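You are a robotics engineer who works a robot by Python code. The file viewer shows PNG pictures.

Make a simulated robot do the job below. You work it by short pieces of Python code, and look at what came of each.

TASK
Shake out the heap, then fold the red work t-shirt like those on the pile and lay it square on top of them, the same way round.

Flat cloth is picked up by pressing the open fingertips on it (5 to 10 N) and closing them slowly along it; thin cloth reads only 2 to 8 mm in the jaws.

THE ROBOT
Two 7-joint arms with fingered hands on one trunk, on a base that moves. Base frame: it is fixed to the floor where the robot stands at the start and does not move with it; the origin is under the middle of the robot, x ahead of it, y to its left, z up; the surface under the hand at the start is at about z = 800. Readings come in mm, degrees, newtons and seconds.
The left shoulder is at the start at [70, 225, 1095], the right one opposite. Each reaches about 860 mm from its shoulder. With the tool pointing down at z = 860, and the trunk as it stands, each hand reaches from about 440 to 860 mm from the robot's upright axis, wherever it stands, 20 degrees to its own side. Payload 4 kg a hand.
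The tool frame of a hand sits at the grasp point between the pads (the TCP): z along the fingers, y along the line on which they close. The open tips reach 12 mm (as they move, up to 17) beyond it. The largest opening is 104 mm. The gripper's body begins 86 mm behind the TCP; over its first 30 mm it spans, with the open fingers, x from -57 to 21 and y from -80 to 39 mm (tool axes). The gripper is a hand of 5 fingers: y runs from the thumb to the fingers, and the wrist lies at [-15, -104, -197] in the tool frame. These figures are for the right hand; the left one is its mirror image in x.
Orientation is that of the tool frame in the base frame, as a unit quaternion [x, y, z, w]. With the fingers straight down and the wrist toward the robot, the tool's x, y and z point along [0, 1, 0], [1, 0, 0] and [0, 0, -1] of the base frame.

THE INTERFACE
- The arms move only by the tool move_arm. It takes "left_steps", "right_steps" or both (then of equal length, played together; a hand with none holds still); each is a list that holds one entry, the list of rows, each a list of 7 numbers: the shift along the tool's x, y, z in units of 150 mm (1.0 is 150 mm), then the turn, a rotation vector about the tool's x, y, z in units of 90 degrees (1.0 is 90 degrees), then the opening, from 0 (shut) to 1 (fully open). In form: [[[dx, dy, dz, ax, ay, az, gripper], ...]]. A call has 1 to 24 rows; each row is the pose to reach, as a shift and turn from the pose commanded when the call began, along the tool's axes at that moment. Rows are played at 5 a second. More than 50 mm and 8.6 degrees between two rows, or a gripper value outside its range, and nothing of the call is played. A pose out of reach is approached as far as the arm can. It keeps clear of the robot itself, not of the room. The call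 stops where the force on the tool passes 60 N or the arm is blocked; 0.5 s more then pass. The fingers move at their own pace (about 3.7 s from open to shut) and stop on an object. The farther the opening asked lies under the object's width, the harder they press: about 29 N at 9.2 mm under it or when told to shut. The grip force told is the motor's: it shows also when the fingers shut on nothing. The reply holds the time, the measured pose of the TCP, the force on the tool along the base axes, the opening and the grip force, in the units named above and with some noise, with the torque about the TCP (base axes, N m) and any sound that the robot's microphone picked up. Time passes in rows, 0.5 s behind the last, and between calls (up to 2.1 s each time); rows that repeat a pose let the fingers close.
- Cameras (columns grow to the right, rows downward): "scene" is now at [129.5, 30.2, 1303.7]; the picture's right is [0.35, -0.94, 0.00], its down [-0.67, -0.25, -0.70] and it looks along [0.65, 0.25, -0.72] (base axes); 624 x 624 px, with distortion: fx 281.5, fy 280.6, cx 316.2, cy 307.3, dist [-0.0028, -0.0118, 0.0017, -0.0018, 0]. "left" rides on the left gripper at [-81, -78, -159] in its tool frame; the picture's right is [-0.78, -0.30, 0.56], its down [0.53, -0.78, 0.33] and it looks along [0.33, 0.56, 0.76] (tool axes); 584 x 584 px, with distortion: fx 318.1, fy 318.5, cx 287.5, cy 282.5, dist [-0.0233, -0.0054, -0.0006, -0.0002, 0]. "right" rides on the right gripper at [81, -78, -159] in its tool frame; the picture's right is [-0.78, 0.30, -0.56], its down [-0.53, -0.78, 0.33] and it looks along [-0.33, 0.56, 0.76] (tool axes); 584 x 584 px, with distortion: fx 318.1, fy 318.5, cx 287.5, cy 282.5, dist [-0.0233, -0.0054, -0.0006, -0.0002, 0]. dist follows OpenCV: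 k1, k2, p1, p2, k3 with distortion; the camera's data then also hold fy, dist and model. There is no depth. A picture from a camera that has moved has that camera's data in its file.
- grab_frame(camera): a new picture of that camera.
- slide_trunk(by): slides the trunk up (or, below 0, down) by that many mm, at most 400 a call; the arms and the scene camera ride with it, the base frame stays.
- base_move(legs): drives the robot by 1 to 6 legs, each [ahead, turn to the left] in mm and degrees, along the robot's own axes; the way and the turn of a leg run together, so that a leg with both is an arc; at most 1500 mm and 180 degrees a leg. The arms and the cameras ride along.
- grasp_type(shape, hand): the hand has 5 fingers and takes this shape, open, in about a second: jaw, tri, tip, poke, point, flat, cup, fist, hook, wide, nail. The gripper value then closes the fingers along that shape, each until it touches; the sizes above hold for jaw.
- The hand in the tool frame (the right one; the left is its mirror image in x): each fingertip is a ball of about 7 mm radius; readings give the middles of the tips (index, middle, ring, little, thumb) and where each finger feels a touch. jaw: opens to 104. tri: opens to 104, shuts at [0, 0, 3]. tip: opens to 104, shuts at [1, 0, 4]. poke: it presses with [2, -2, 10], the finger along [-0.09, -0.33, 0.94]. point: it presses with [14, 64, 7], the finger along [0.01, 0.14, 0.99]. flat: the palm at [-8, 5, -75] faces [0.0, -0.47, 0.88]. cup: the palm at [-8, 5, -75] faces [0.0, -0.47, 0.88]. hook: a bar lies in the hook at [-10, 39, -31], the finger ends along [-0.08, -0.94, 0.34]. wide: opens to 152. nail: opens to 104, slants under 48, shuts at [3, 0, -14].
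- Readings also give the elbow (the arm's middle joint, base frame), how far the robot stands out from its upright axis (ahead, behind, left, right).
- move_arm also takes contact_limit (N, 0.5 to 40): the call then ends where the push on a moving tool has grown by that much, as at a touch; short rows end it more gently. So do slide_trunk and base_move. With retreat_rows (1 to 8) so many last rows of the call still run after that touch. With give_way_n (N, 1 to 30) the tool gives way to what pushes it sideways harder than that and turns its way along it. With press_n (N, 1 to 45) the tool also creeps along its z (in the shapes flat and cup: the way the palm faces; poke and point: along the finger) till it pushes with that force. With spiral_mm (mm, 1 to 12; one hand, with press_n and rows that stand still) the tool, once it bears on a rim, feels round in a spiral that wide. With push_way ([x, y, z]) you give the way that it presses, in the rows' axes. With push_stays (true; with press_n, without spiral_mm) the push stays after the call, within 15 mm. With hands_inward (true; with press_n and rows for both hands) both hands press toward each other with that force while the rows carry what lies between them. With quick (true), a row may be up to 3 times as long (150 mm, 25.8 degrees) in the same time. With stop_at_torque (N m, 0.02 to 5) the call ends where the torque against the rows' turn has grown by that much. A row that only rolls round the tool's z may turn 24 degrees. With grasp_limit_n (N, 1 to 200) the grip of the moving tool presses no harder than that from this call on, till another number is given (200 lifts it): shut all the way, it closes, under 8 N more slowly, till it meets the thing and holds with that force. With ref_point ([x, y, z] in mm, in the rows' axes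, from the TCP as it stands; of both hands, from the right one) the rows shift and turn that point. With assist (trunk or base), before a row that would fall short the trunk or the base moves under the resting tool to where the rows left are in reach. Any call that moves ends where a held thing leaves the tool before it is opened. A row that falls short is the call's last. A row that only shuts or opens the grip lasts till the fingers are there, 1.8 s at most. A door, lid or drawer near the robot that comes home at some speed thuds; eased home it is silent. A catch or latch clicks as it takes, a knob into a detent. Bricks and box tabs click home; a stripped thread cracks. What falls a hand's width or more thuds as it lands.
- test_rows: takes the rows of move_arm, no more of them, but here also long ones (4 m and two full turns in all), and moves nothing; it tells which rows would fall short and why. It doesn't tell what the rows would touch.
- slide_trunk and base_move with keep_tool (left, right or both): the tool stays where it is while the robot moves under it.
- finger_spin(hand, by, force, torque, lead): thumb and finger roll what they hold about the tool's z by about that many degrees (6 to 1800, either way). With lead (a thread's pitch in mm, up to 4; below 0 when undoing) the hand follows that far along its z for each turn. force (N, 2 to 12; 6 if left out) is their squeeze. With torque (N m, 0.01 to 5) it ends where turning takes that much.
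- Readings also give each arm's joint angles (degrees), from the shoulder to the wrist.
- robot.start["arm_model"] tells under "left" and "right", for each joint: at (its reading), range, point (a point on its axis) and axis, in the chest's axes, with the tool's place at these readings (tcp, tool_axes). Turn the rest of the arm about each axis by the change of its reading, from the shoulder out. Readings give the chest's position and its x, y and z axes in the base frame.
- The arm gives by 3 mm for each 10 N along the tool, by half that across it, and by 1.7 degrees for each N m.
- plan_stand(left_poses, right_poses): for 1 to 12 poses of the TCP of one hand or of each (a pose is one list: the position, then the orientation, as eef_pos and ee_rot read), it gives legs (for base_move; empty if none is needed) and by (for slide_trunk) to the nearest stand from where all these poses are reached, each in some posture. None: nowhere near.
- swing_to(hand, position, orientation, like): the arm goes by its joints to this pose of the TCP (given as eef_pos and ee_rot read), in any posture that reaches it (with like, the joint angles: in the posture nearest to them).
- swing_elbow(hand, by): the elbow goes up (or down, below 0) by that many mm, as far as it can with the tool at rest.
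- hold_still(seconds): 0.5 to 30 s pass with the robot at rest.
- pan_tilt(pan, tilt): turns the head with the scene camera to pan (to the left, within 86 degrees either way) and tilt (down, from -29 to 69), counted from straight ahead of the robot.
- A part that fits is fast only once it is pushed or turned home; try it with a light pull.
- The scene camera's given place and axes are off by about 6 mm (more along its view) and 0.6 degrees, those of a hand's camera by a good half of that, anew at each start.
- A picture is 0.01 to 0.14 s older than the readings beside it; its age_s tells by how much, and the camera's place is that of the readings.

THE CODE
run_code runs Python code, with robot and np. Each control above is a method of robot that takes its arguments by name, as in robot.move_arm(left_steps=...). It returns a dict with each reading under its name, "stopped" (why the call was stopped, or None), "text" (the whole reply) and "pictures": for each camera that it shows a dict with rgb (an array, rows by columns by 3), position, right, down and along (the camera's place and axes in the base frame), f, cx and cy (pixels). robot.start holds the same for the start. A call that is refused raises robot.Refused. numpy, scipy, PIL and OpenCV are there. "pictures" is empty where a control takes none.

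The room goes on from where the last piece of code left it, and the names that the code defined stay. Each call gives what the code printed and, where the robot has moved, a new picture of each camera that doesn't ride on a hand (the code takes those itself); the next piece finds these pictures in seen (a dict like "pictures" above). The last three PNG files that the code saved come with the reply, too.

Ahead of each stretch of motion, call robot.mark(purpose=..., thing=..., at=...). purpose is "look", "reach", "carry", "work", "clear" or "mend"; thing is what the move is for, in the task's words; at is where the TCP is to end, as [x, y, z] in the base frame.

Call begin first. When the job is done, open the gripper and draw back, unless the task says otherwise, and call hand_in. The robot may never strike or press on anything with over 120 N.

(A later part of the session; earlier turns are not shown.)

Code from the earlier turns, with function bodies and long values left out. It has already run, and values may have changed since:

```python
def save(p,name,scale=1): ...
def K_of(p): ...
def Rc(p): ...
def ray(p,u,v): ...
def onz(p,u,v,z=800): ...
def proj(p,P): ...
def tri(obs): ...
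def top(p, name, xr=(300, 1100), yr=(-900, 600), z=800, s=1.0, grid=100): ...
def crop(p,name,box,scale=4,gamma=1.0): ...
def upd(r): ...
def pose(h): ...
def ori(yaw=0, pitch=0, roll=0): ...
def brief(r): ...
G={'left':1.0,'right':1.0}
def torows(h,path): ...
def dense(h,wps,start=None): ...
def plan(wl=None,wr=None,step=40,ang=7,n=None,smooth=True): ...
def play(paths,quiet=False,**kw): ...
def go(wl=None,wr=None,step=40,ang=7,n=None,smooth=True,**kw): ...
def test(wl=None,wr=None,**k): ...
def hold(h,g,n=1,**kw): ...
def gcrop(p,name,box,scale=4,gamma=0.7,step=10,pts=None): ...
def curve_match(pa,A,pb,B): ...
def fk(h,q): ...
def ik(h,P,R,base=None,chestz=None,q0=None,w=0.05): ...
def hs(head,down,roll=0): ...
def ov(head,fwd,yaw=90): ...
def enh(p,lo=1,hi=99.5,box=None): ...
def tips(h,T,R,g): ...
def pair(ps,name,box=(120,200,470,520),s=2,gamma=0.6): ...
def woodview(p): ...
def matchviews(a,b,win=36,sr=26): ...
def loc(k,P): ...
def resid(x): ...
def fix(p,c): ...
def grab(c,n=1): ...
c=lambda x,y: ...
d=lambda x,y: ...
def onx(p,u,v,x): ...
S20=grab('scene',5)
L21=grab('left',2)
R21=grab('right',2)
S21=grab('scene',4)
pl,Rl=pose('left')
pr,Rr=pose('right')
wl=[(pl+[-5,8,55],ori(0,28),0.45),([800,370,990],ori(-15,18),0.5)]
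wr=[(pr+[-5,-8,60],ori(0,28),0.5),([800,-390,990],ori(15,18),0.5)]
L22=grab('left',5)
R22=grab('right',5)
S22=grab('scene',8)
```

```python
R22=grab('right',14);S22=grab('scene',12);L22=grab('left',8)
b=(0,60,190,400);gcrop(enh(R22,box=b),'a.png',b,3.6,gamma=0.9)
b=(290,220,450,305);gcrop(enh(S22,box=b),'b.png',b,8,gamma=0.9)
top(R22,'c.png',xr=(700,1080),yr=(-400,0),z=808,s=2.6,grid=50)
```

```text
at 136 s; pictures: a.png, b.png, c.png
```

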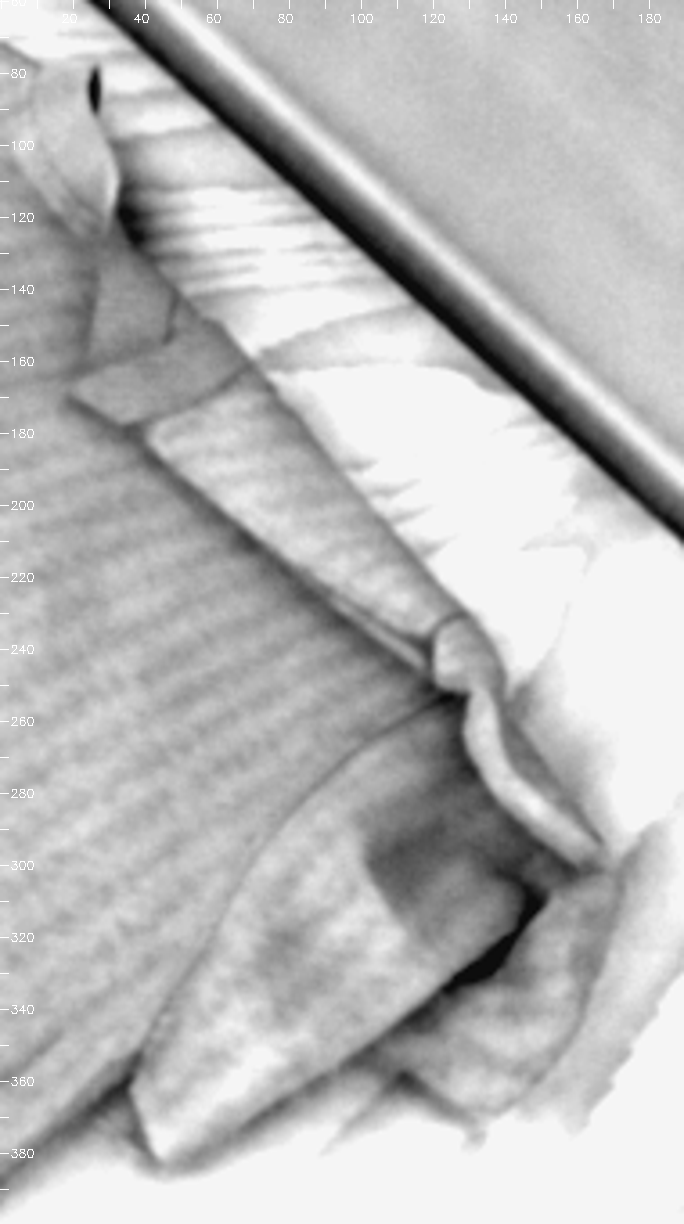

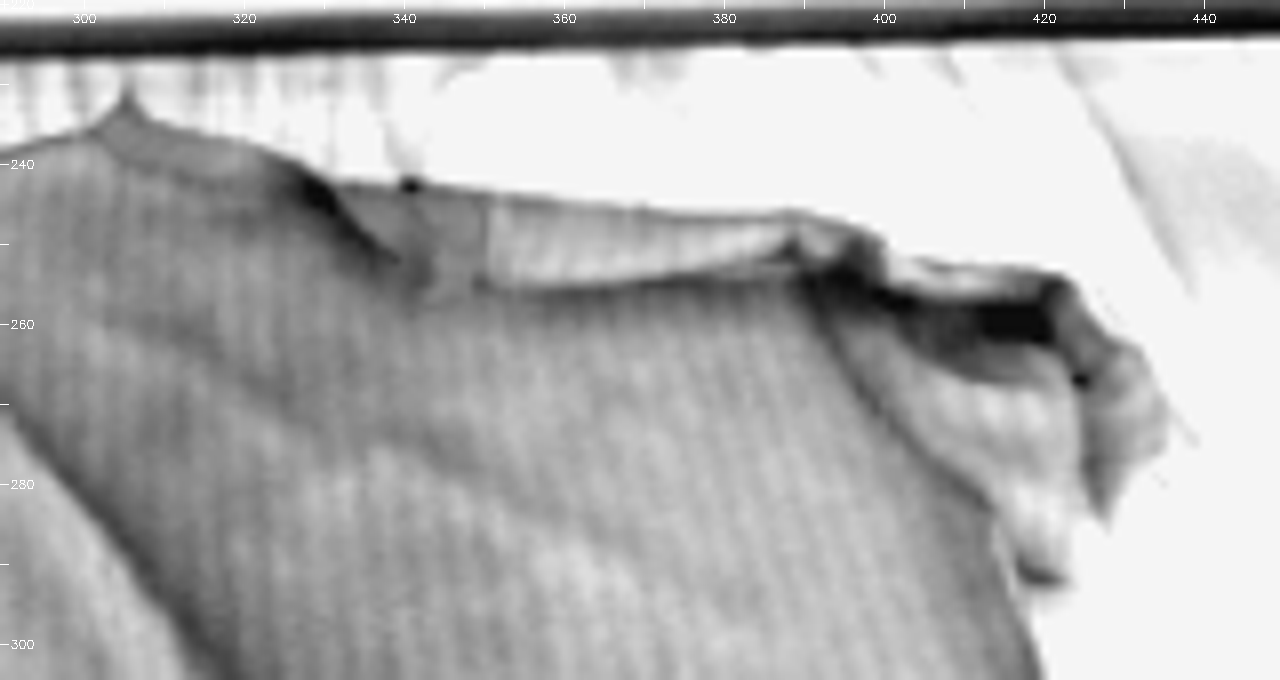

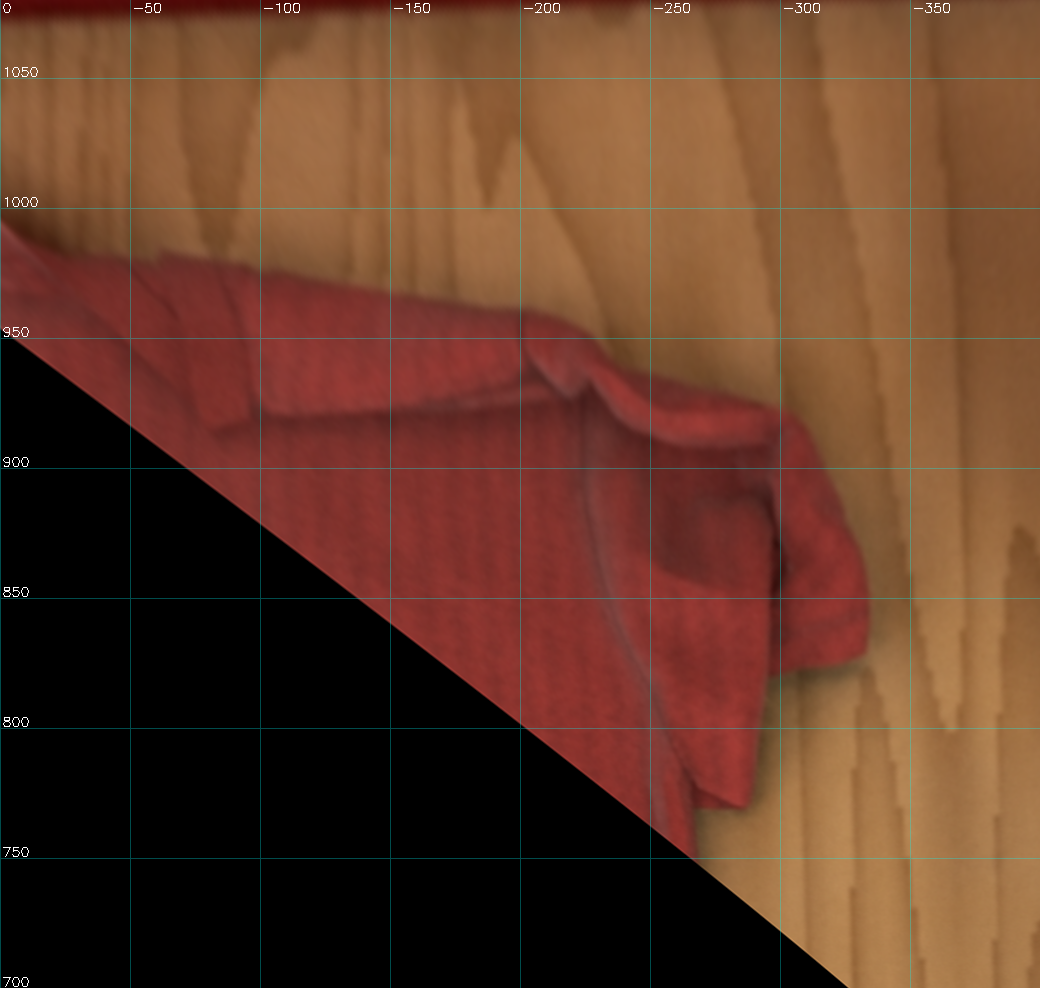

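```python
print('neck',tri([(R22,39,179),(S22,350.5,255)]))
print('tip',tri([(R22,120,240),(S22,389,250)]))
print('cuff top',tri([(R22,134,371),(S22,433,277)]),onz(R22,134,371,806).round(),onz(R22,111,357,806).round())
print('L cuff top',tri([(L22,595/1.3,473/1.3),(S22,214,278)]))
print('L tip',tri([(L22,578/1.3,287/1.3),(S22,262,243)]))
qL=[70,20,-80,60,30,-40,50]
for cz in (1100,1060,1020):
    print(cz)
    for h,P,R in [('right',[932,-118,823],ori(0,14)),('right',[1000,-118,830],ori(0,38)),('left',[825,285,805],ov(0,20,-90)),('left',[825,285,805],ori(-60,5)),('left',[825,100,990],ov(0,25,-90)),('left',[825,-85,822],ov(0,35,-90)),('right',[392,185,805],ori(92)),('right',[392,20,820],ori(92))]:
        print('  ',h,P,ik(h,P,R,chestz=cz,q0=qL))
```

```text
neck (array([ 921.70922371, -100.69406345,  809.50569341]), [array([-0.2,  0.2]), array([-0. , -0.1])])
tip (array([ 922.85415212, -214.67700685,  825.82476412]), [array([ 0.4, -0.8]), array([0.1, 0.3])])
cuff top (array([ 829.89067728, -329.72740289,  803.41417408]), [array([ 0.4, -2. ]), array([0.4, 0.5])]) [ 827. -331.  806.] [ 823. -306.  806.]
L cuff top (array([830.15245504, 295.28410385, 800.95965542]), [array([-0.5, -2.5]), array([-0.5,  0.7])])
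L tip (array([975.08596829, 173.7741985 , 811.80127546]), [array([-0.7, -1.1]), array([-0.1,  0.5])])
1100
   right [932, -118, 823] {'q': array([ 74.,  13., -77.,  45.,  38., -45.,  47.]), 'ep': np.float64(0.0), 'er': np.float64(0.0), 'elbow': array([ 509., -276., 1017.]), 'wrist': array([ 783., -133.,  989.])}
   right [1000, -118, 830] {'q': array([ 71.,   3., -76.,  23., -10., -20.,  85.]), 'ep': np.float64(0.2), 'er': np.float64(0.0), 'elbow': array([ 507., -219.,  995.]), 'wrist': array([ 796., -133.,  921.])}
   left [825, 285, 805] {'q': array([ 64.,  30., -43.,  42.,  88., -76., -98.]), 'ep': np.float64(0.1), 'er': np.float64(0.0), 'elbow': array([461., 383., 986.]), 'wrist': array([771., 389., 996.])}
   left [825, 285, 805] {'q': array([ 66.,  28., -42.,  37.,  87., -73., -66.]), 'ep': np.float64(0.1), 'er': np.float64(0.0), 'elbow': array([467., 375., 991.]), 'wrist': array([777., 397., 992.])}
   left [825, 100, 990] {'q': array([ 80.,  22., -53.,  62.,  85., -75., -65.]), 'ep': np.float64(0.1), 'er': np.float64(0.0), 'elbow': array([ 500.,  339., 1059.]), 'wrist': array([ 755.,  204., 1175.])}
   left [825, -85, 822] {'q': array([ 71.,   5., -76.,  57.,  72., -41., -55.]), 'ep': np.float64(0.1), 'er': np.float64(0.0), 'elbow': array([ 506.,  240., 1000.]), 'wrist': array([724.,  19., 992.])}
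   right [392, 185, 805] {'q': array([ 76.,   2., -98., 114.,  59., -54.,  26.]), 'ep': np.float64(0.0), 'er': np.float64(0.0), 'elbow': array([ 514., -211., 1019.]), 'wrist': array([ 411.,   81., 1002.])}
   right [392, 20, 820] {'q': array([  80.,   34., -101.,  138.,   62.,  -50.,   18.]), 'ep': np.float64(0.1), 'er': np.float64(0.0), 'elbow': array([ 475., -386., 1048.]), 'wrist': array([ 411.,  -84., 1017.])}
1060
   right [932, -118, 823] {'q': array([ 77.,  15., -76.,  48.,  40., -49.,  45.]), 'ep': np.float64(0.0), 'er': np.float64(0.0), 'elbow': array([ 511., -284.,  995.]), 'wrist': array([ 783., -133.,  989.])}
   right [1000, -118, 830] {'q': array([ 73.,   8., -74.,  33.,  -1., -25.,  75.]), 'ep': np.float64(0.1), 'er': np.float64(0.0), 'elbow': array([ 510., -244.,  967.]), 'wrist': array([ 796., -133.,  921.])}
   left [825, 285, 805] {'q': array([ 67.,  31., -44.,  46.,  89., -79., -95.]), 'ep': np.float64(0.1), 'er': np.float64(0.0), 'elbow': array([463., 390., 962.]), 'wrist': array([772., 389., 996.])}
   left [825, 285, 805] {'q': array([ 68.,  30., -43.,  41.,  87., -76., -62.]), 'ep': np.float64(0.1), 'er': np.float64(0.0), 'elbow': array([468., 383., 966.]), 'wrist': array([777., 397., 992.])}
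   left [825, 100, 990] {'q': array([ 84.,  20., -52.,  59.,  85., -78., -65.]), 'ep': np.float64(0.1), 'er': np.float64(0.0), 'elbow': array([ 505.,  331., 1041.]), 'wrist': array([ 755.,  204., 1175.])}
   left [825, -85, 822] {'q': array([ 75.,   6., -74.,  59.,  72., -45., -53.]), 'ep': np.float64(0.1), 'er': np.float64(0.0), 'elbow': array([511., 245., 978.]), 'wrist': array([724.,  19., 992.])}
   right [392, 185, 805] {'q': array([ 79.,   2., -93., 115.,  64., -58.,  26.]), 'ep': np.float64(0.0), 'er': np.float64(0.0), 'elbow': array([ 518., -210.,  998.]), 'wrist': array([ 411.,   81., 1002.])}
   right [392, 20, 820] {'q': array([ 82.,  34., -92., 139.,  70., -55.,  17.]), 'ep': np.float64(0.1), 'er': np.float64(0.0), 'elbow': array([ 476., -387., 1017.]), 'wrist': array([ 411.,  -84., 1017.])}
1020
   right [932, -118, 823] {'q': array([ 81.,  15., -75.,  50.,  42., -53.,  44.]), 'ep': np.float64(0.0), 'er': np.float64(0.0), 'elbow': array([ 514., -287.,  973.]), 'wrist': array([ 783., -133.,  989.])}
   right [1000, -118, 830] {'q': array([ 76.,  10., -74.,  39.,   7., -30.,  68.]), 'ep': np.float64(0.0), 'er': np.float64(0.0), 'elbow': array([ 513., -258.,  944.]), 'wrist': array([ 796., -133.,  921.])}
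   left [825, 285, 805] {'q': array([ 71.,  32., -44.,  47.,  89., -82., -91.]), 'ep': np.float64(0.1), 'er': np.float64(0.0), 'elbow': array([466., 394., 939.]), 'wrist': array([772., 389., 995.])}
   left [825, 285, 805] {'q': array([ 72.,  31., -43.,  43.,  87., -79., -59.]), 'ep': np.float64(0.1), 'er': np.float64(0.0), 'elbow': array([471., 388., 943.]), 'wrist': array([777., 397., 992.])}
   left [825, 100, 990] {'q': array([ 89.,  18., -50.,  55.,  85., -82., -65.]), 'ep': np.float64(0.1), 'er': np.float64(0.0), 'elbow': array([ 509.,  320., 1025.]), 'wrist': array([ 755.,  204., 1175.])}
   left [825, -85, 822] {'q': array([ 78.,   6., -72.,  60.,  73., -49., -52.]), 'ep': np.float64(0.1), 'er': np.float64(0.0), 'elbow': array([515., 246., 956.]), 'wrist': array([724.,  19., 992.])}
   right [392, 185, 805] {'q': array([ 82.,   2., -88., 116.,  69., -61.,  26.]), 'ep': np.float64(0.0), 'er': np.float64(0.0), 'elbow': array([ 521., -208.,  976.]), 'wrist': array([ 411.,   81., 1002.])}
   right [392, 20, 820] {'q': array([ 83.,  34., -84., 140.,  78., -60.,  17.]), 'ep': np.float64(0.1), 'er': np.float64(0.0), 'elbow': array([ 478., -385.,  987.]), 'wrist': array([ 411.,  -84., 1017.])}
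at 136 s; pictures: none, as the robot has not moved
```

```python
robot.mark(purpose='reach',thing="the t-shirt's turned-over shoulder",at=[934,-135,819])
r=upd(robot.slide_trunk(by=-70))
Tr=np.array([934,-135,819.5]);Rr=ori(0,12)
wl=[([815,320,900],ov(0,20,-60),0.55),([822,285,875],ov(0,20,-85),0.55)]
wr=[([905,-200,895],ori(3,13),0.38),(Tr+[-2,0,35],Rr,0.38)]
test(wl,wr)
r=go(wl,wr,step=35)
R23=grab('right',6);L23=grab('left',4)
gcrop(R23,'a.png',(80,200,400,480),3.2,gamma=0.6,step=20,pts=tips('right',Tr,Rr,0.38))
gcrop(L23,'b.png',(100,100,584,584),2,gamma=0.6,step=20)
```

```text
11 rows; every row is in reach
left fingertips at the last pose, as now bent (base frame): [[822.0, 251.0, 868.0], [838.0, 253.0, 874.0], [852.0, 254.0, 883.0], [863.0, 254.0, 900.0], [822.0, 317.0, 869.0]]
right fingertips at the last pose, as now bent (base frame): [[966.0, -130.0, 856.0], [966.0, -147.0, 856.0], [965.0, -163.0, 859.0], [966.0, -178.0, 872.0], [900.0, -136.0, 843.0]]
t 140.6 stopped: None
left [823.8, 284.9, 872.1] z [ 0.34 -0.   -0.94] y [ 0.08 -1.    0.03] F [1.1, 0.8, 0.6] open 56.0 gf 0.1 elbow [454.0, 429.0, 1081.0] q [88.5, 41.1, -93.1, 52.2, 128.6, -61.4, -91.9]
right [933.1, -135.3, 852.2] z [ 0.21 -0.   -0.98] y [0.98 0.   0.21] F [0.9, 0.3, 1.2] open 40.0 gf 0.0 elbow [518.0, -292.0, 1074.0] q [88.2, 15.5, -101.3, 47.0, 60.6, -41.7, 50.4]
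base [122.6, 4.0, 0.3] chest [124.4, 0.9, 1088.6] out [860.0, 270.0, 490.0, 370.0]
  > left joints allow a turn about the tool's z of: [30.0, -40.0]
  > right joints allow a turn about the tool's z of: [40.0, -20.0]
at 141 s; pictures: scene, a.png, b.png
```

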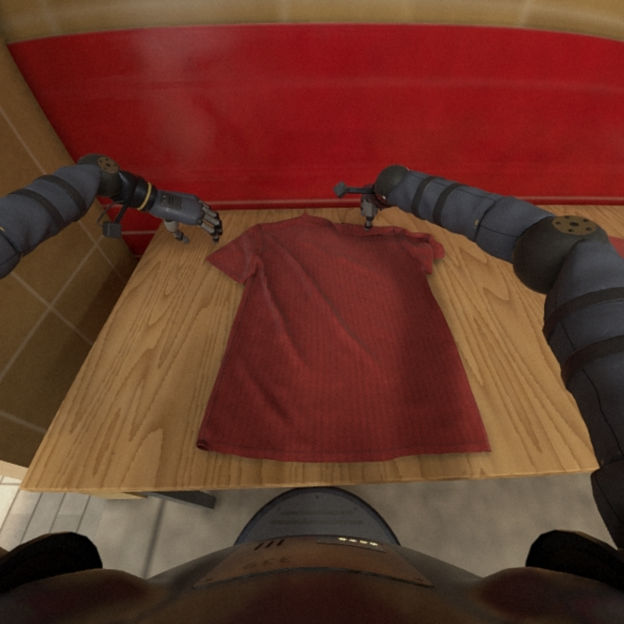

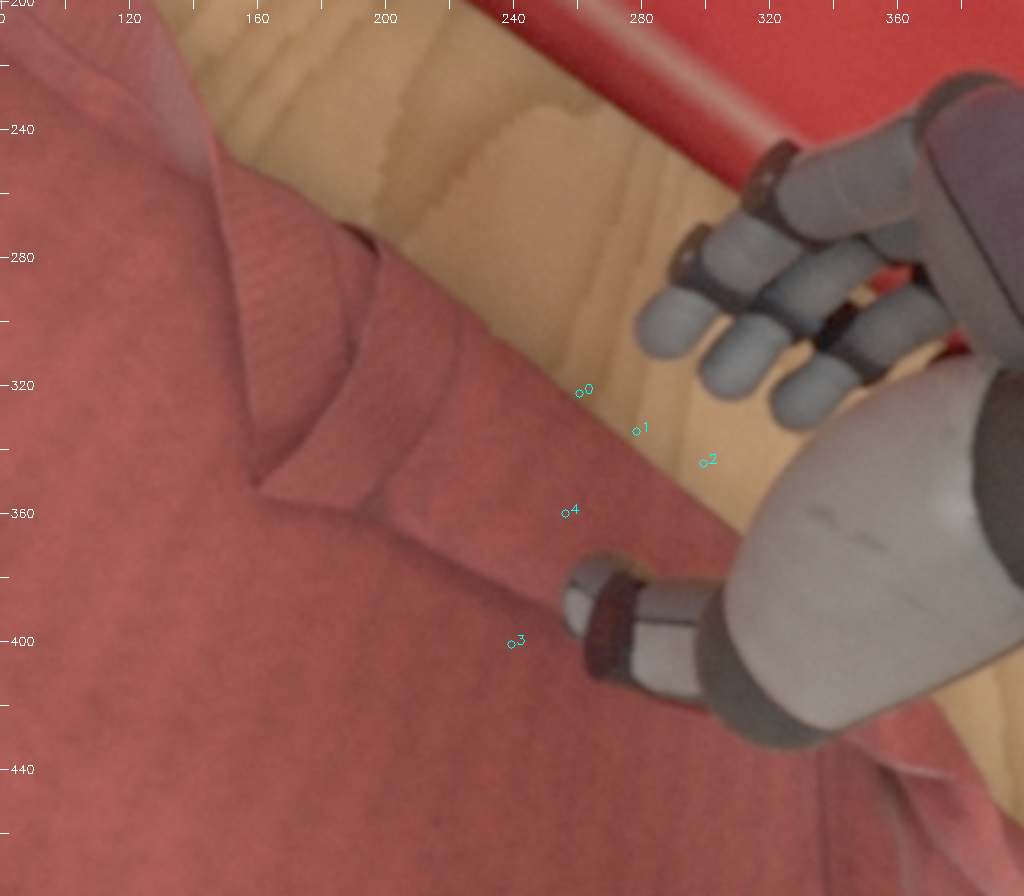

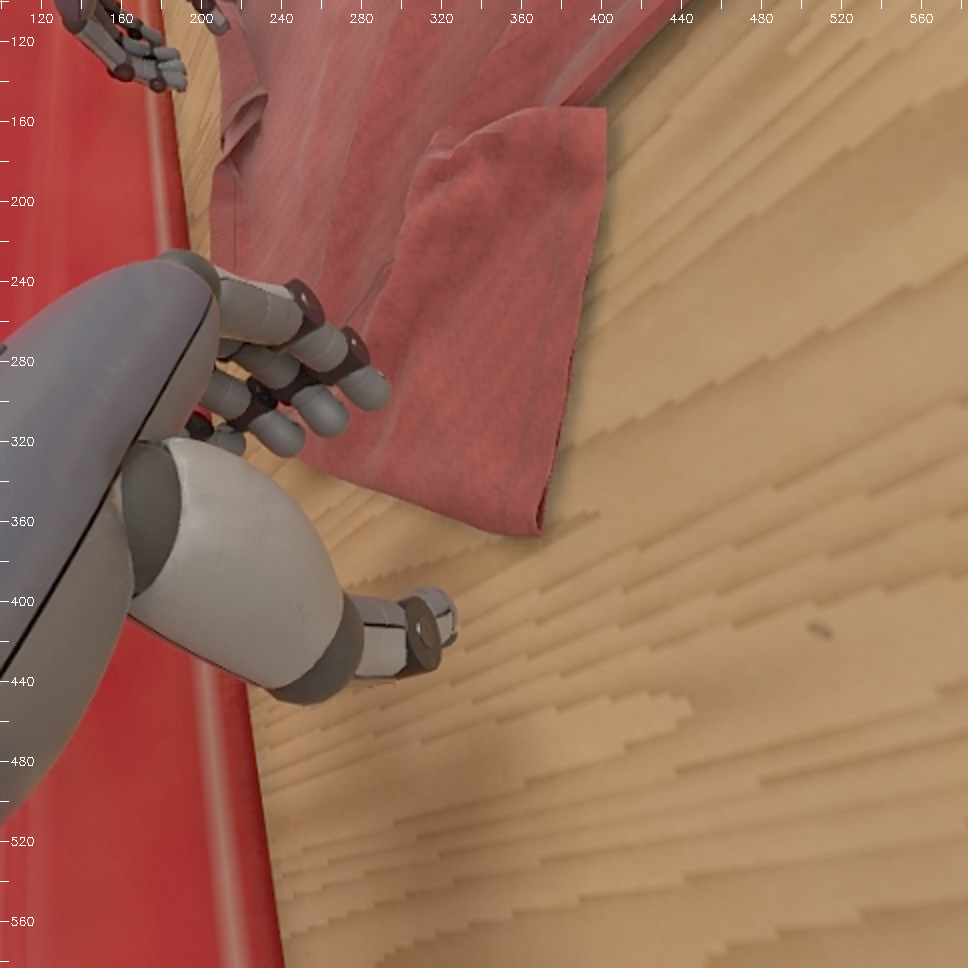

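```python
def shut(hs,n=2,**kw):
    hs=[hs] if hs!='both' else ['left','right']
    a={x+'_steps':[[[0,0,0,0,0,0,0.0]]*n] for x in hs}
    r=upd(robot.move_arm(**a,**kw))
    for x in hs: G[x]=0.0
    return r
Tr=np.array([933,-135,819])
r=go(None,[(Tr,Rr,0.38)],step=18,quiet=True)
Ra=grab('right',1)
r=shut('right',3);brief(r)
Rb=grab('right',2);pair([Ra,Rb],'a.png')
```

```text
t 144.4 stopped: None
left [823.6, 285.1, 872.4] z [ 0.34 -0.   -0.94] y [ 0.08 -1.    0.03] F [0.9, 1.3, 0.5] open 56.0 gf 0.1 elbow [454.0, 429.0, 1081.0] q [88.5, 41.2, -93.1, 52.2, 128.6, -61.4, -91.9]
right [933.3, -135.8, 819.6] z [ 0.21 -0.   -0.98] y [0.98 0.   0.21] F [0.6, -1.0, 3.8] open 0.0 gf 29.0 elbow [518.0, -286.0, 1055.0] q [84.8, 14.4, -101.3, 44.4, 58.3, -39.0, 51.4]
base [122.6, 4.0, 0.3] chest [124.0, 0.9, 1088.6] out [850.0, 270.0, 490.0, 360.0]
  > left_mean force: [0.88, 1.14, 0.67]
  > right_mean force: [0.65, -1.2, 3.33]
  > right joints allow a turn about the tool's z of: [40.0, -10.0]
at 144 s; pictures: scene, a.png
```

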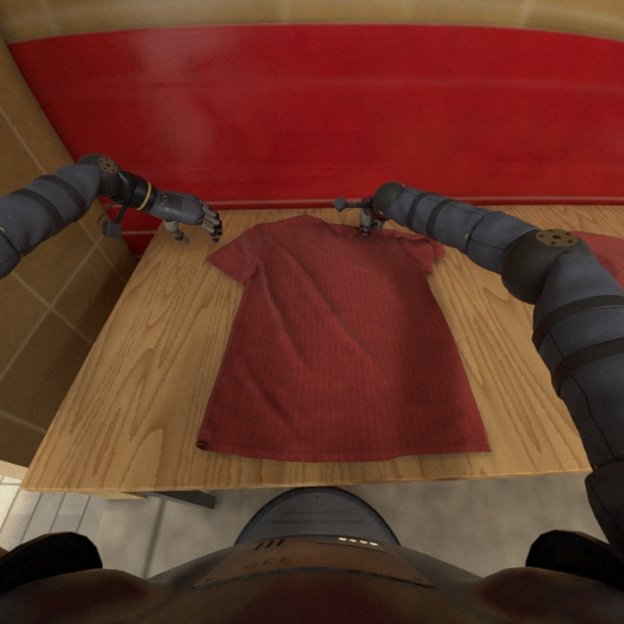

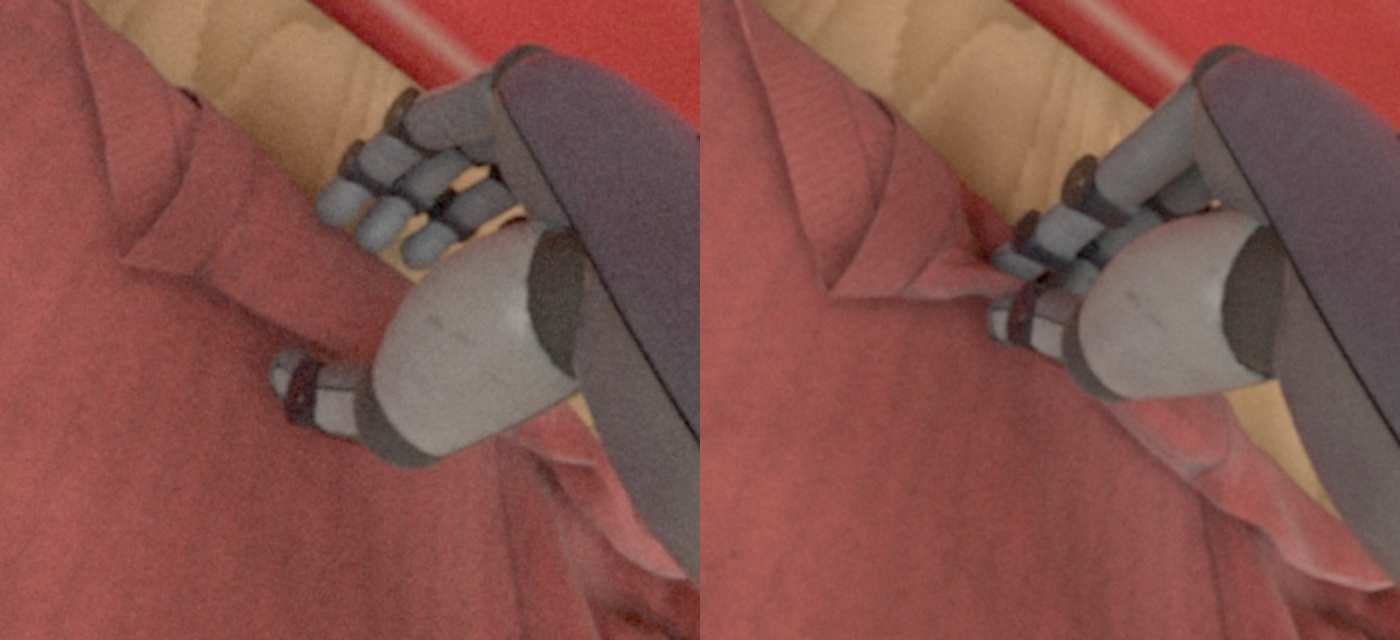

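```python
robot.mark(purpose='work',thing="turn the t-shirt's shoulder out flat",at=[1000,-138,826])
wr=[([945,-136,845],ori(0,18)),([975,-137,848],ori(0,28)),([997,-138,828],ori(0,38))]
test(None,wr,step=18)
r=go(None,wr,step=18)
Ra=grab('right',2);S24=grab('scene',3);save(Ra,'a.png',1.4)
top(S24,'top.png',xr=(280,1100),yr=(-480,460),z=805,s=1.1,grid=50)
```

```text
5 rows; every row is in reach
right fingertips at the last pose, as now bent (base frame): [[1003.0, -131.0, 826.0], [1002.0, -151.0, 827.0], [996.0, -164.0, 827.0], [991.0, -179.0, 838.0], [991.0, -137.0, 818.0]]
t 145.9 stopped: None
left [823.9, 285.2, 872.2] z [ 0.34 -0.   -0.94] y [ 0.08 -1.    0.03] F [1.1, 0.4, 0.5] open 56.0 gf 0.0 elbow [454.0, 429.0, 1081.0] q [88.4, 41.2, -93.1, 52.2, 128.6, -61.3, -91.9]
right [996.6, -137.4, 827.8] z [ 0.61  0.   -0.79] y [ 0.79 -0.    0.61] F [-0.4, -0.1, 2.1] open 0.0 gf 28.4 elbow [513.0, -257.0, 1008.0] q [76.0, 9.3, -96.6, 32.4, 0.6, -23.0, 96.3]
base [122.6, 4.0, 0.3] chest [124.3, 1.0, 1089.7] out [890.0, 270.0, 490.0, 330.0]
  > right joints allow a turn about the tool's z of: [30.0, -30.0]
at 146 s; pictures: scene, a.png, top.png
```

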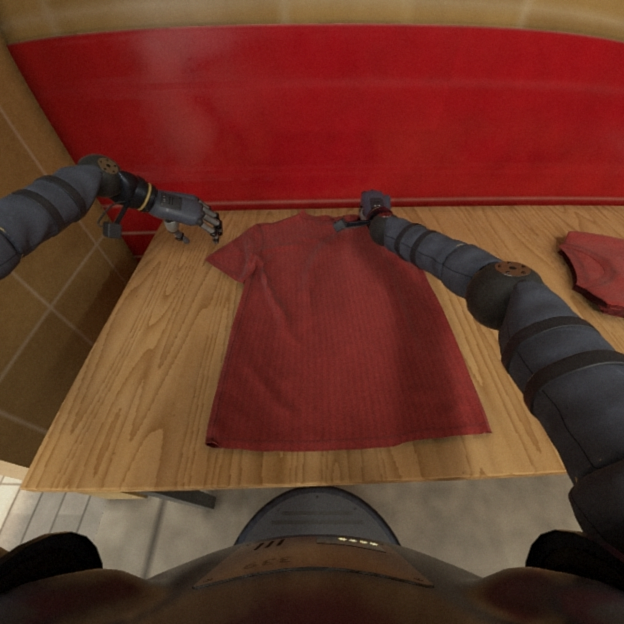

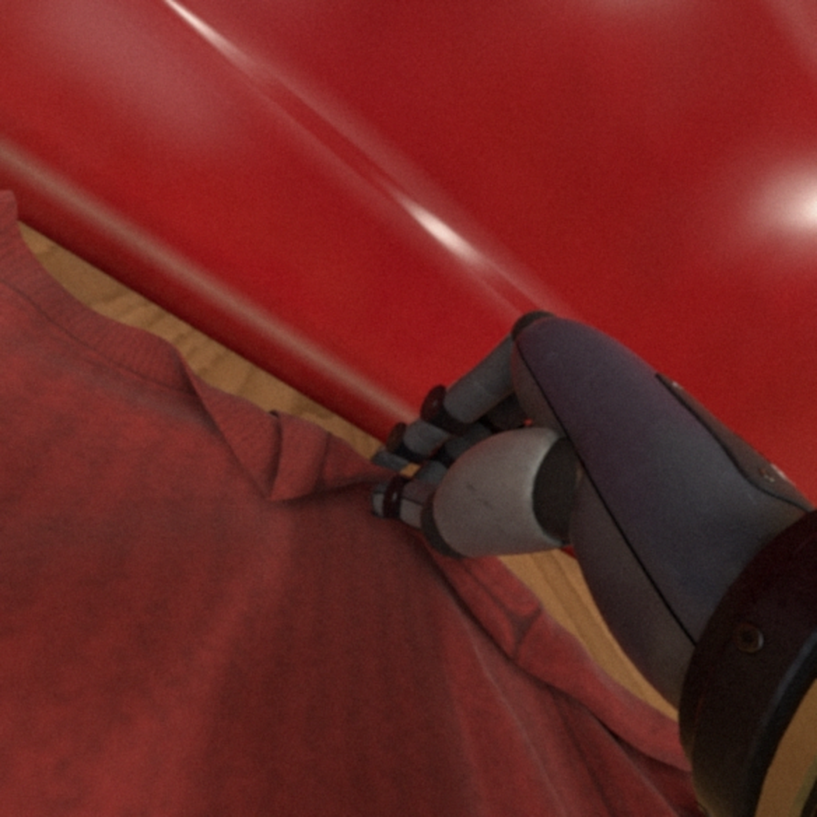

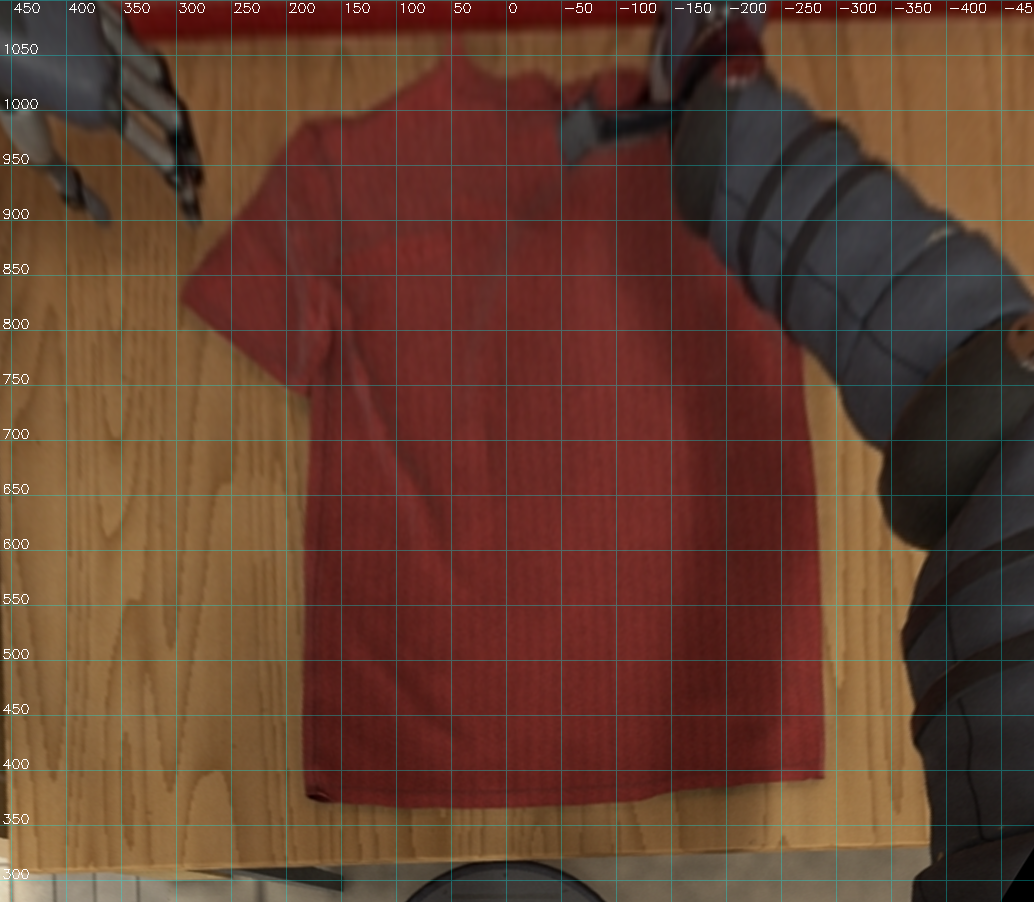

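```python
robot.mark(purpose='mend',thing="the t-shirt's turned-over shoulder",at=[960,-105,865])
pr,Rr=pose('right')
r=play({'right':[(pr+[2,0,3],Rr,0.3)]},quiet=True)
r=go(None,[(pr+[-8,3,30],ori(0,33),0.3),([955,-110,875],ori(0,22),0.3)],step=20)
R25=grab('right',8);S25=grab('scene',6);L25=grab('left',6)
gcrop(R25,'a.png',(80,200,420,480),3.2,gamma=0.6,step=20)
gcrop(L25,'b.png',(150,40,300,240),5,gamma=0.6,step=10)
```

```text
t 148.2 stopped: None
left [823.7, 284.8, 872.2] z [ 0.34 -0.   -0.94] y [ 0.08 -1.    0.03] F [1.2, -0.1, 0.0] open 56.0 gf 0.1 elbow [454.0, 429.0, 1081.0] q [88.3, 41.1, -93.1, 52.2, 128.6, -61.3, -92.0]
right [953.9, -109.1, 874.8] z [ 0.38 -0.   -0.93] y [0.93 0.   0.38] F [1.4, -0.1, 0.6] open 33.1 gf 0.1 elbow [520.0, -280.0, 1075.0] q [88.1, 13.4, -102.9, 48.3, 44.3, -37.6, 66.1]
base [122.6, 4.0, 0.3] chest [124.2, 0.9, 1090.0] out [880.0, 270.0, 490.0, 360.0]
  > right joints allow a turn about the tool's z of: [50.0, -20.0]
at 148 s; pictures: scene, a.png, b.png
```

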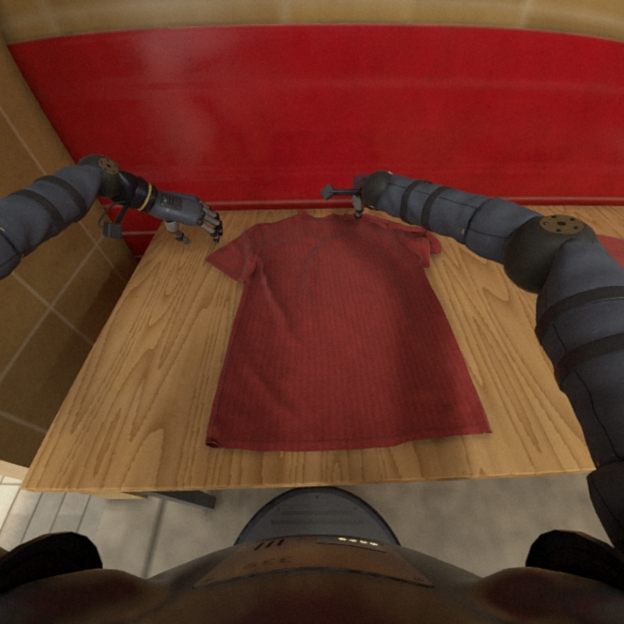

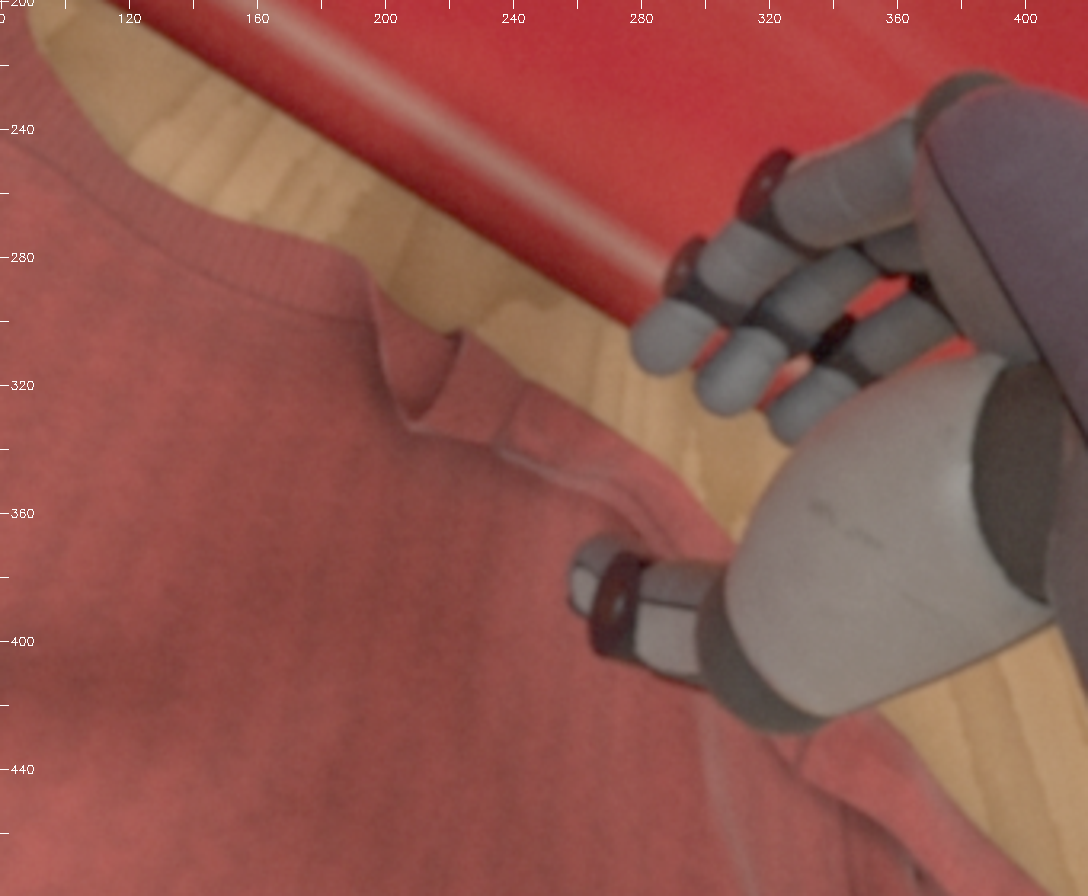

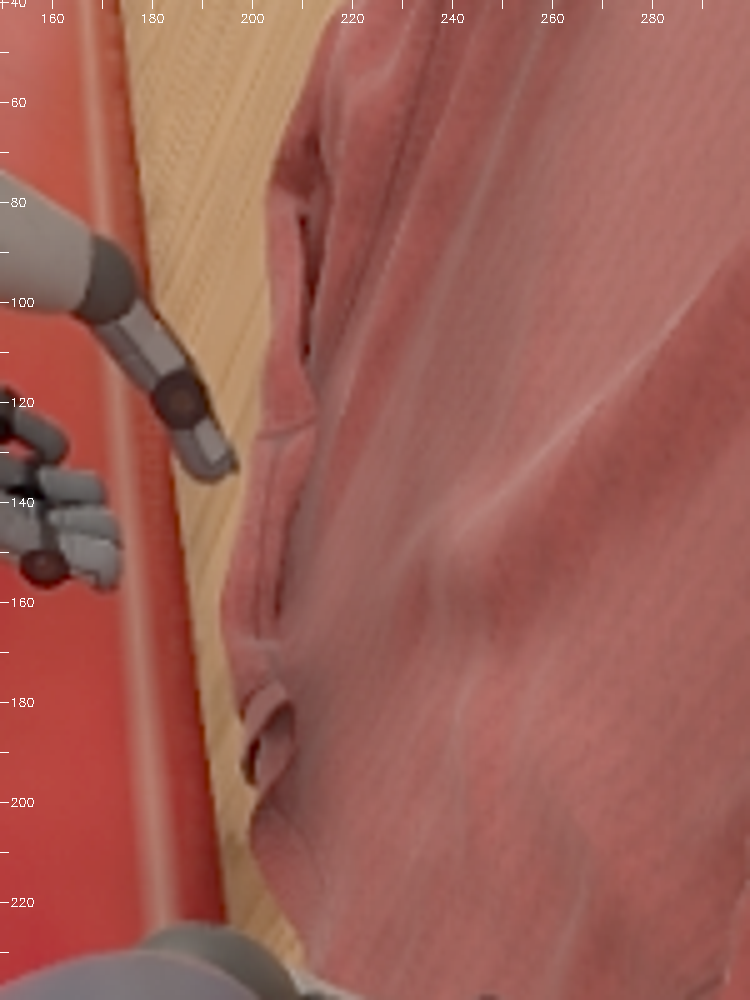

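```python
print('corner',tri([(R25,209,333),(L25,205,176.5)]))
print('collar/seam',tri([(R25,236,340),(L25,204,168)]))
print('loop',tri([(R25,224,304),(L25,199,196)]))
print('tip',tri([(R25,329,441),(L25,211,125)]))
top(R25,'a.png',xr=(850,1090),yr=(-300,60),z=815,s=3.2,grid=25)
print(onz(R25,209,333,815),onz(R25,224,304,815),onz(R25,290,350,815))
```

```text
corner (array([976.94161066, -77.02825234, 825.97861802]), [array([ 0.2, -0.8]), array([ 0.3, -0.2])])
collar/seam (array([978.79829434, -97.52898308, 827.48222125]), [array([-0.8,  3. ]), array([-1.2,  0.7])])
loop (array([1021.62995727,  -83.4891445 ,  816.91124847]), [array([ 0.3, -0.9]), array([ 0.4, -0.2])])
tip (array([ 955.05086568, -204.70218924,  811.04316528]), [array([-0.2, -3.3]), array([ 0.9, -1.1])])
[986.39978438 -80.43785448 815.        ] [1022.71690616  -84.13010334  815.        ] [1016.10632461 -156.37638523  815.        ]
at 148 s; pictures: a.png
```

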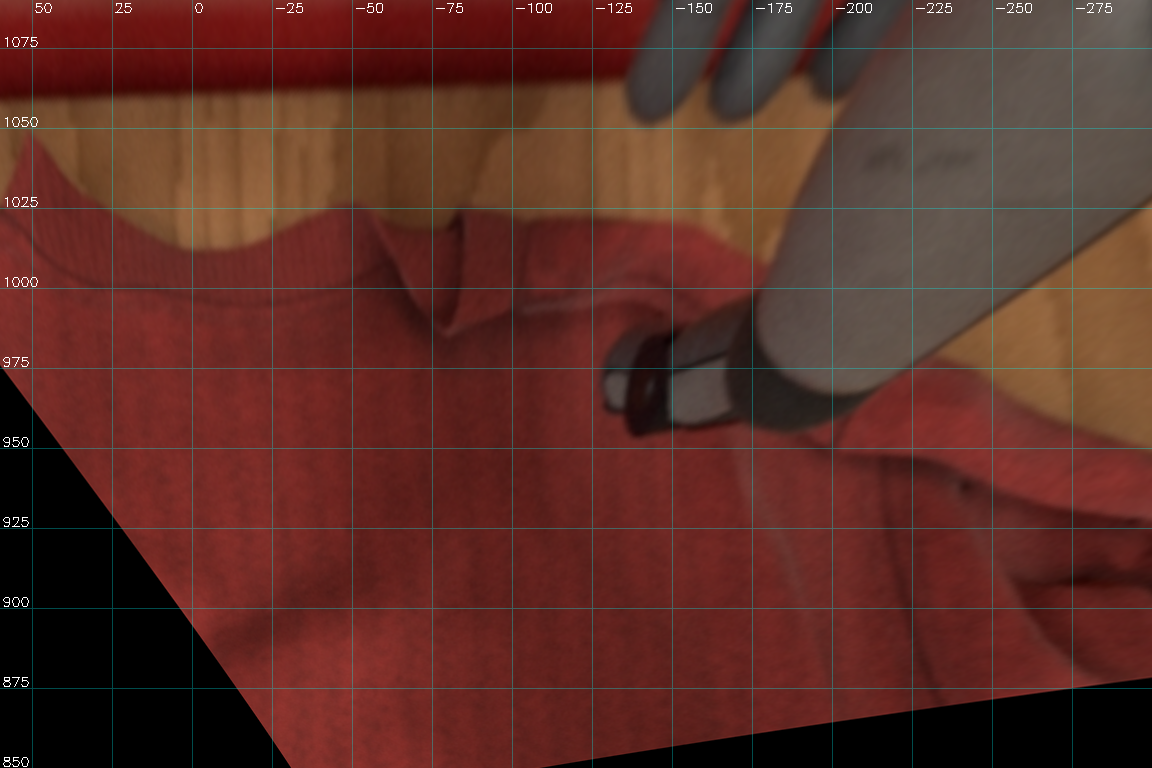

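```python
r=upd(robot.base_move(legs=[[25,0]]));brief(r)
Tr=np.array([986,-87,828]);Rr=ori(0,25)
r=go(None,[(Tr+[-6,-4,25],Rr,0.25),(Tr,Rr,0.25)],step=15,quiet=True)
Ra=grab('right',1)
r=shut('right',2);brief(r)
Rb=grab('right',2);pair([Ra,Rb],'a.png')
La=grab('left',4);gcrop(La,'b.png',(150,60,330,260),5,gamma=0.6,step=10)
```

```text
t 149.6 stopped: None
left [847.9, 284.8, 872.8] z [ 0.34 -0.   -0.94] y [ 0.08 -1.    0.03] F [0.9, 0.8, -0.5] open 56.0 gf 0.1 elbow [479.0, 429.0, 1082.0] q [88.3, 41.1, -93.1, 52.2, 128.7, -61.2, -92.0]
right [978.7, -109.2, 874.7] z [ 0.38 -0.   -0.93] y [0.93 0.   0.38] F [0.6, -0.6, 1.1] open 33.1 gf 0.0 elbow [545.0, -280.0, 1075.0] q [88.0, 13.3, -102.8, 48.0, 44.2, -37.4, 66.0]
base [150.0, -3.2, 0.3] chest [148.0, 1.0, 1090.6] out [880.0, 270.0, 490.0, 360.0]
t 152.7 stopped: None
left [848.4, 284.9, 872.4] z [ 0.34 -0.   -0.94] y [ 0.08 -1.    0.03] F [1.2, 1.3, -1.0] open 56.0 gf 0.1 elbow [479.0, 429.0, 1082.0] q [88.3, 41.1, -93.1, 52.2, 128.6, -61.2, -92.0]
right [986.2, -86.7, 827.4] z [ 0.42 -0.   -0.91] y [ 0.91 -0.    0.42] F [0.9, -0.4, 1.8] open 0.0 gf 28.8 elbow [545.0, -248.1, 1040.0] q [81.9, 7.7, -102.5, 40.2, 34.1, -33.3, 73.5]
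base [149.9, -3.2, 0.3] chest [148.9, 1.0, 1090.6] out [860.0, 270.0, 490.0, 320.0]
  > left_mean force: [1.18, 1.27, -0.95]
  > right_mean force: [0.86, -0.45, 1.77]
  > right joints allow a turn about the tool's z of: [30.0, -20.0]
at 153 s; pictures: scene, a.png, b.png
```

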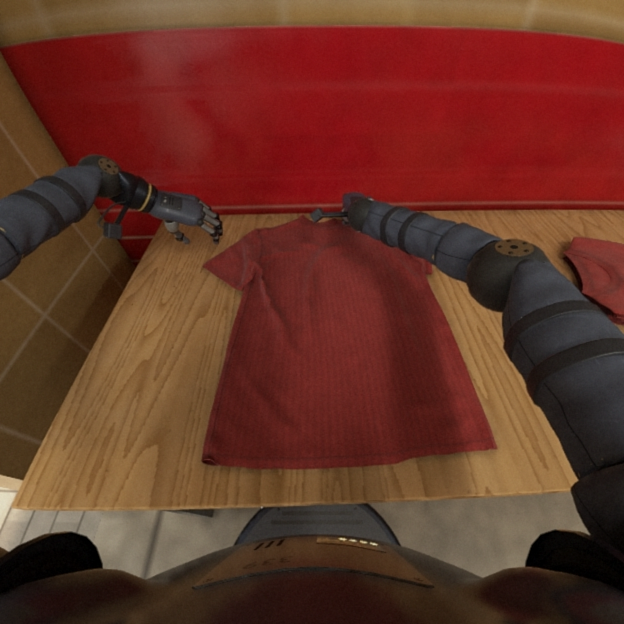

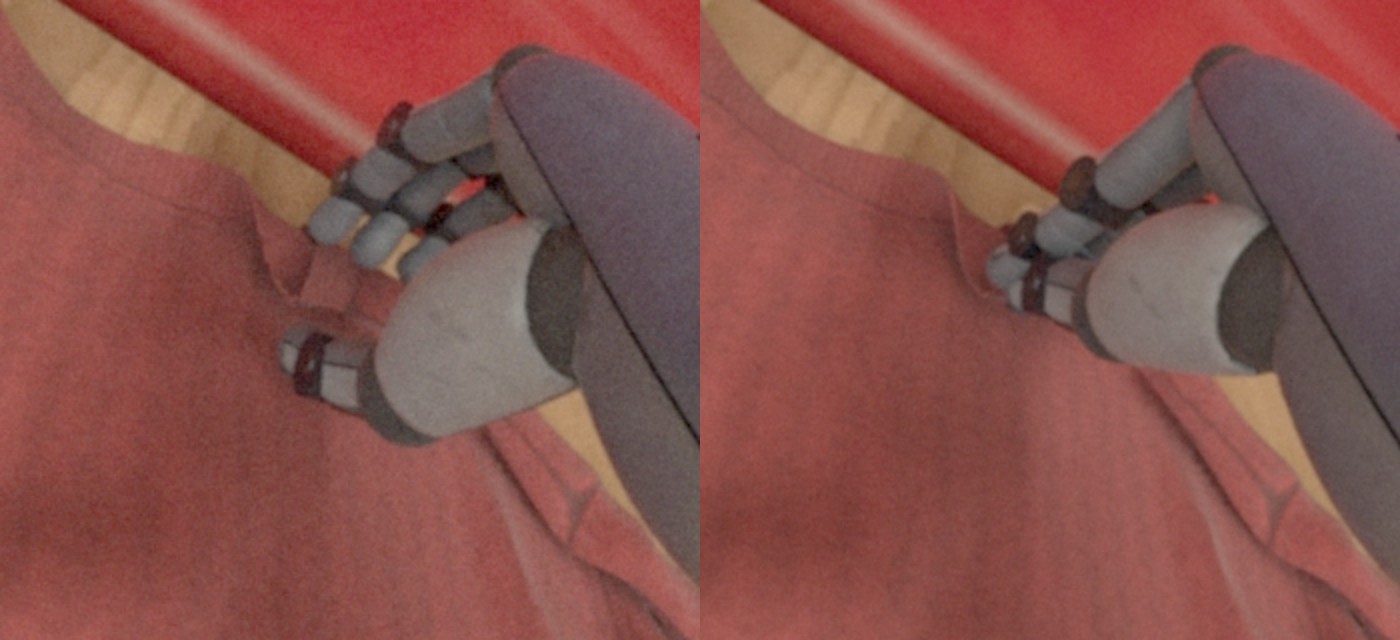

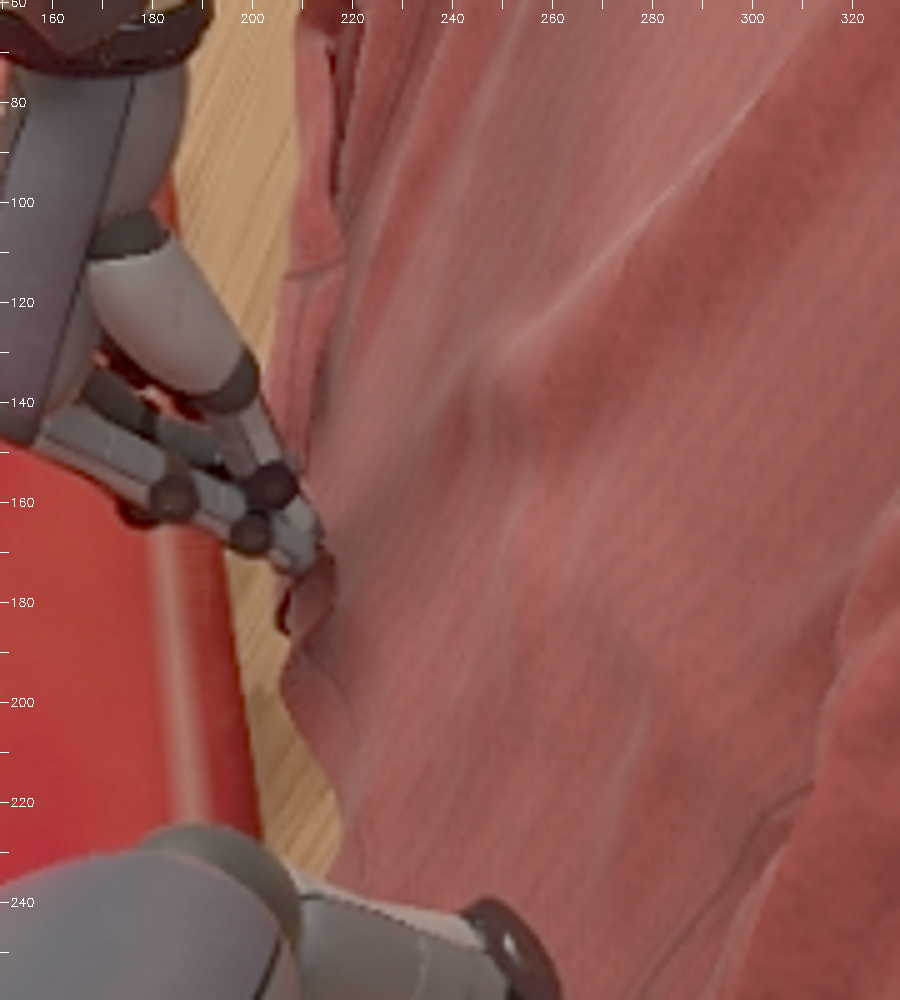

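```python
r=go(None,[([984,-87,855],ori(0,28))],step=15)
Rb=grab('right',4);La=grab('left',4)
pair([Rb],'a.png',s=3);gcrop(La,'b.png',(150,60,330,260),5,gamma=0.6,step=10)
```

```text
t 153.6 stopped: None
left [848.4, 284.9, 872.4] z [ 0.34 -0.   -0.94] y [ 0.08 -1.    0.03] F [1.0, 1.4, -0.8] open 56.0 gf 0.1 elbow [479.0, 429.0, 1082.0] q [88.3, 41.1, -93.1, 52.2, 128.7, -61.2, -92.0]
right [984.4, -87.8, 855.4] z [ 0.47 -0.   -0.88] y [ 0.88 -0.    0.47] F [0.8, 0.5, -0.7] open 0.0 gf 26.6 elbow [545.0, -267.0, 1051.0] q [83.7, 11.0, -101.4, 47.4, 27.4, -36.4, 78.9]
base [149.9, -3.2, 0.3] chest [148.9, 1.0, 1090.6] out [860.0, 270.0, 490.0, 340.0]
  > right joints allow a turn about the tool's z of: [40.0, -20.0]
at 154 s; pictures: scene, a.png, b.png
```

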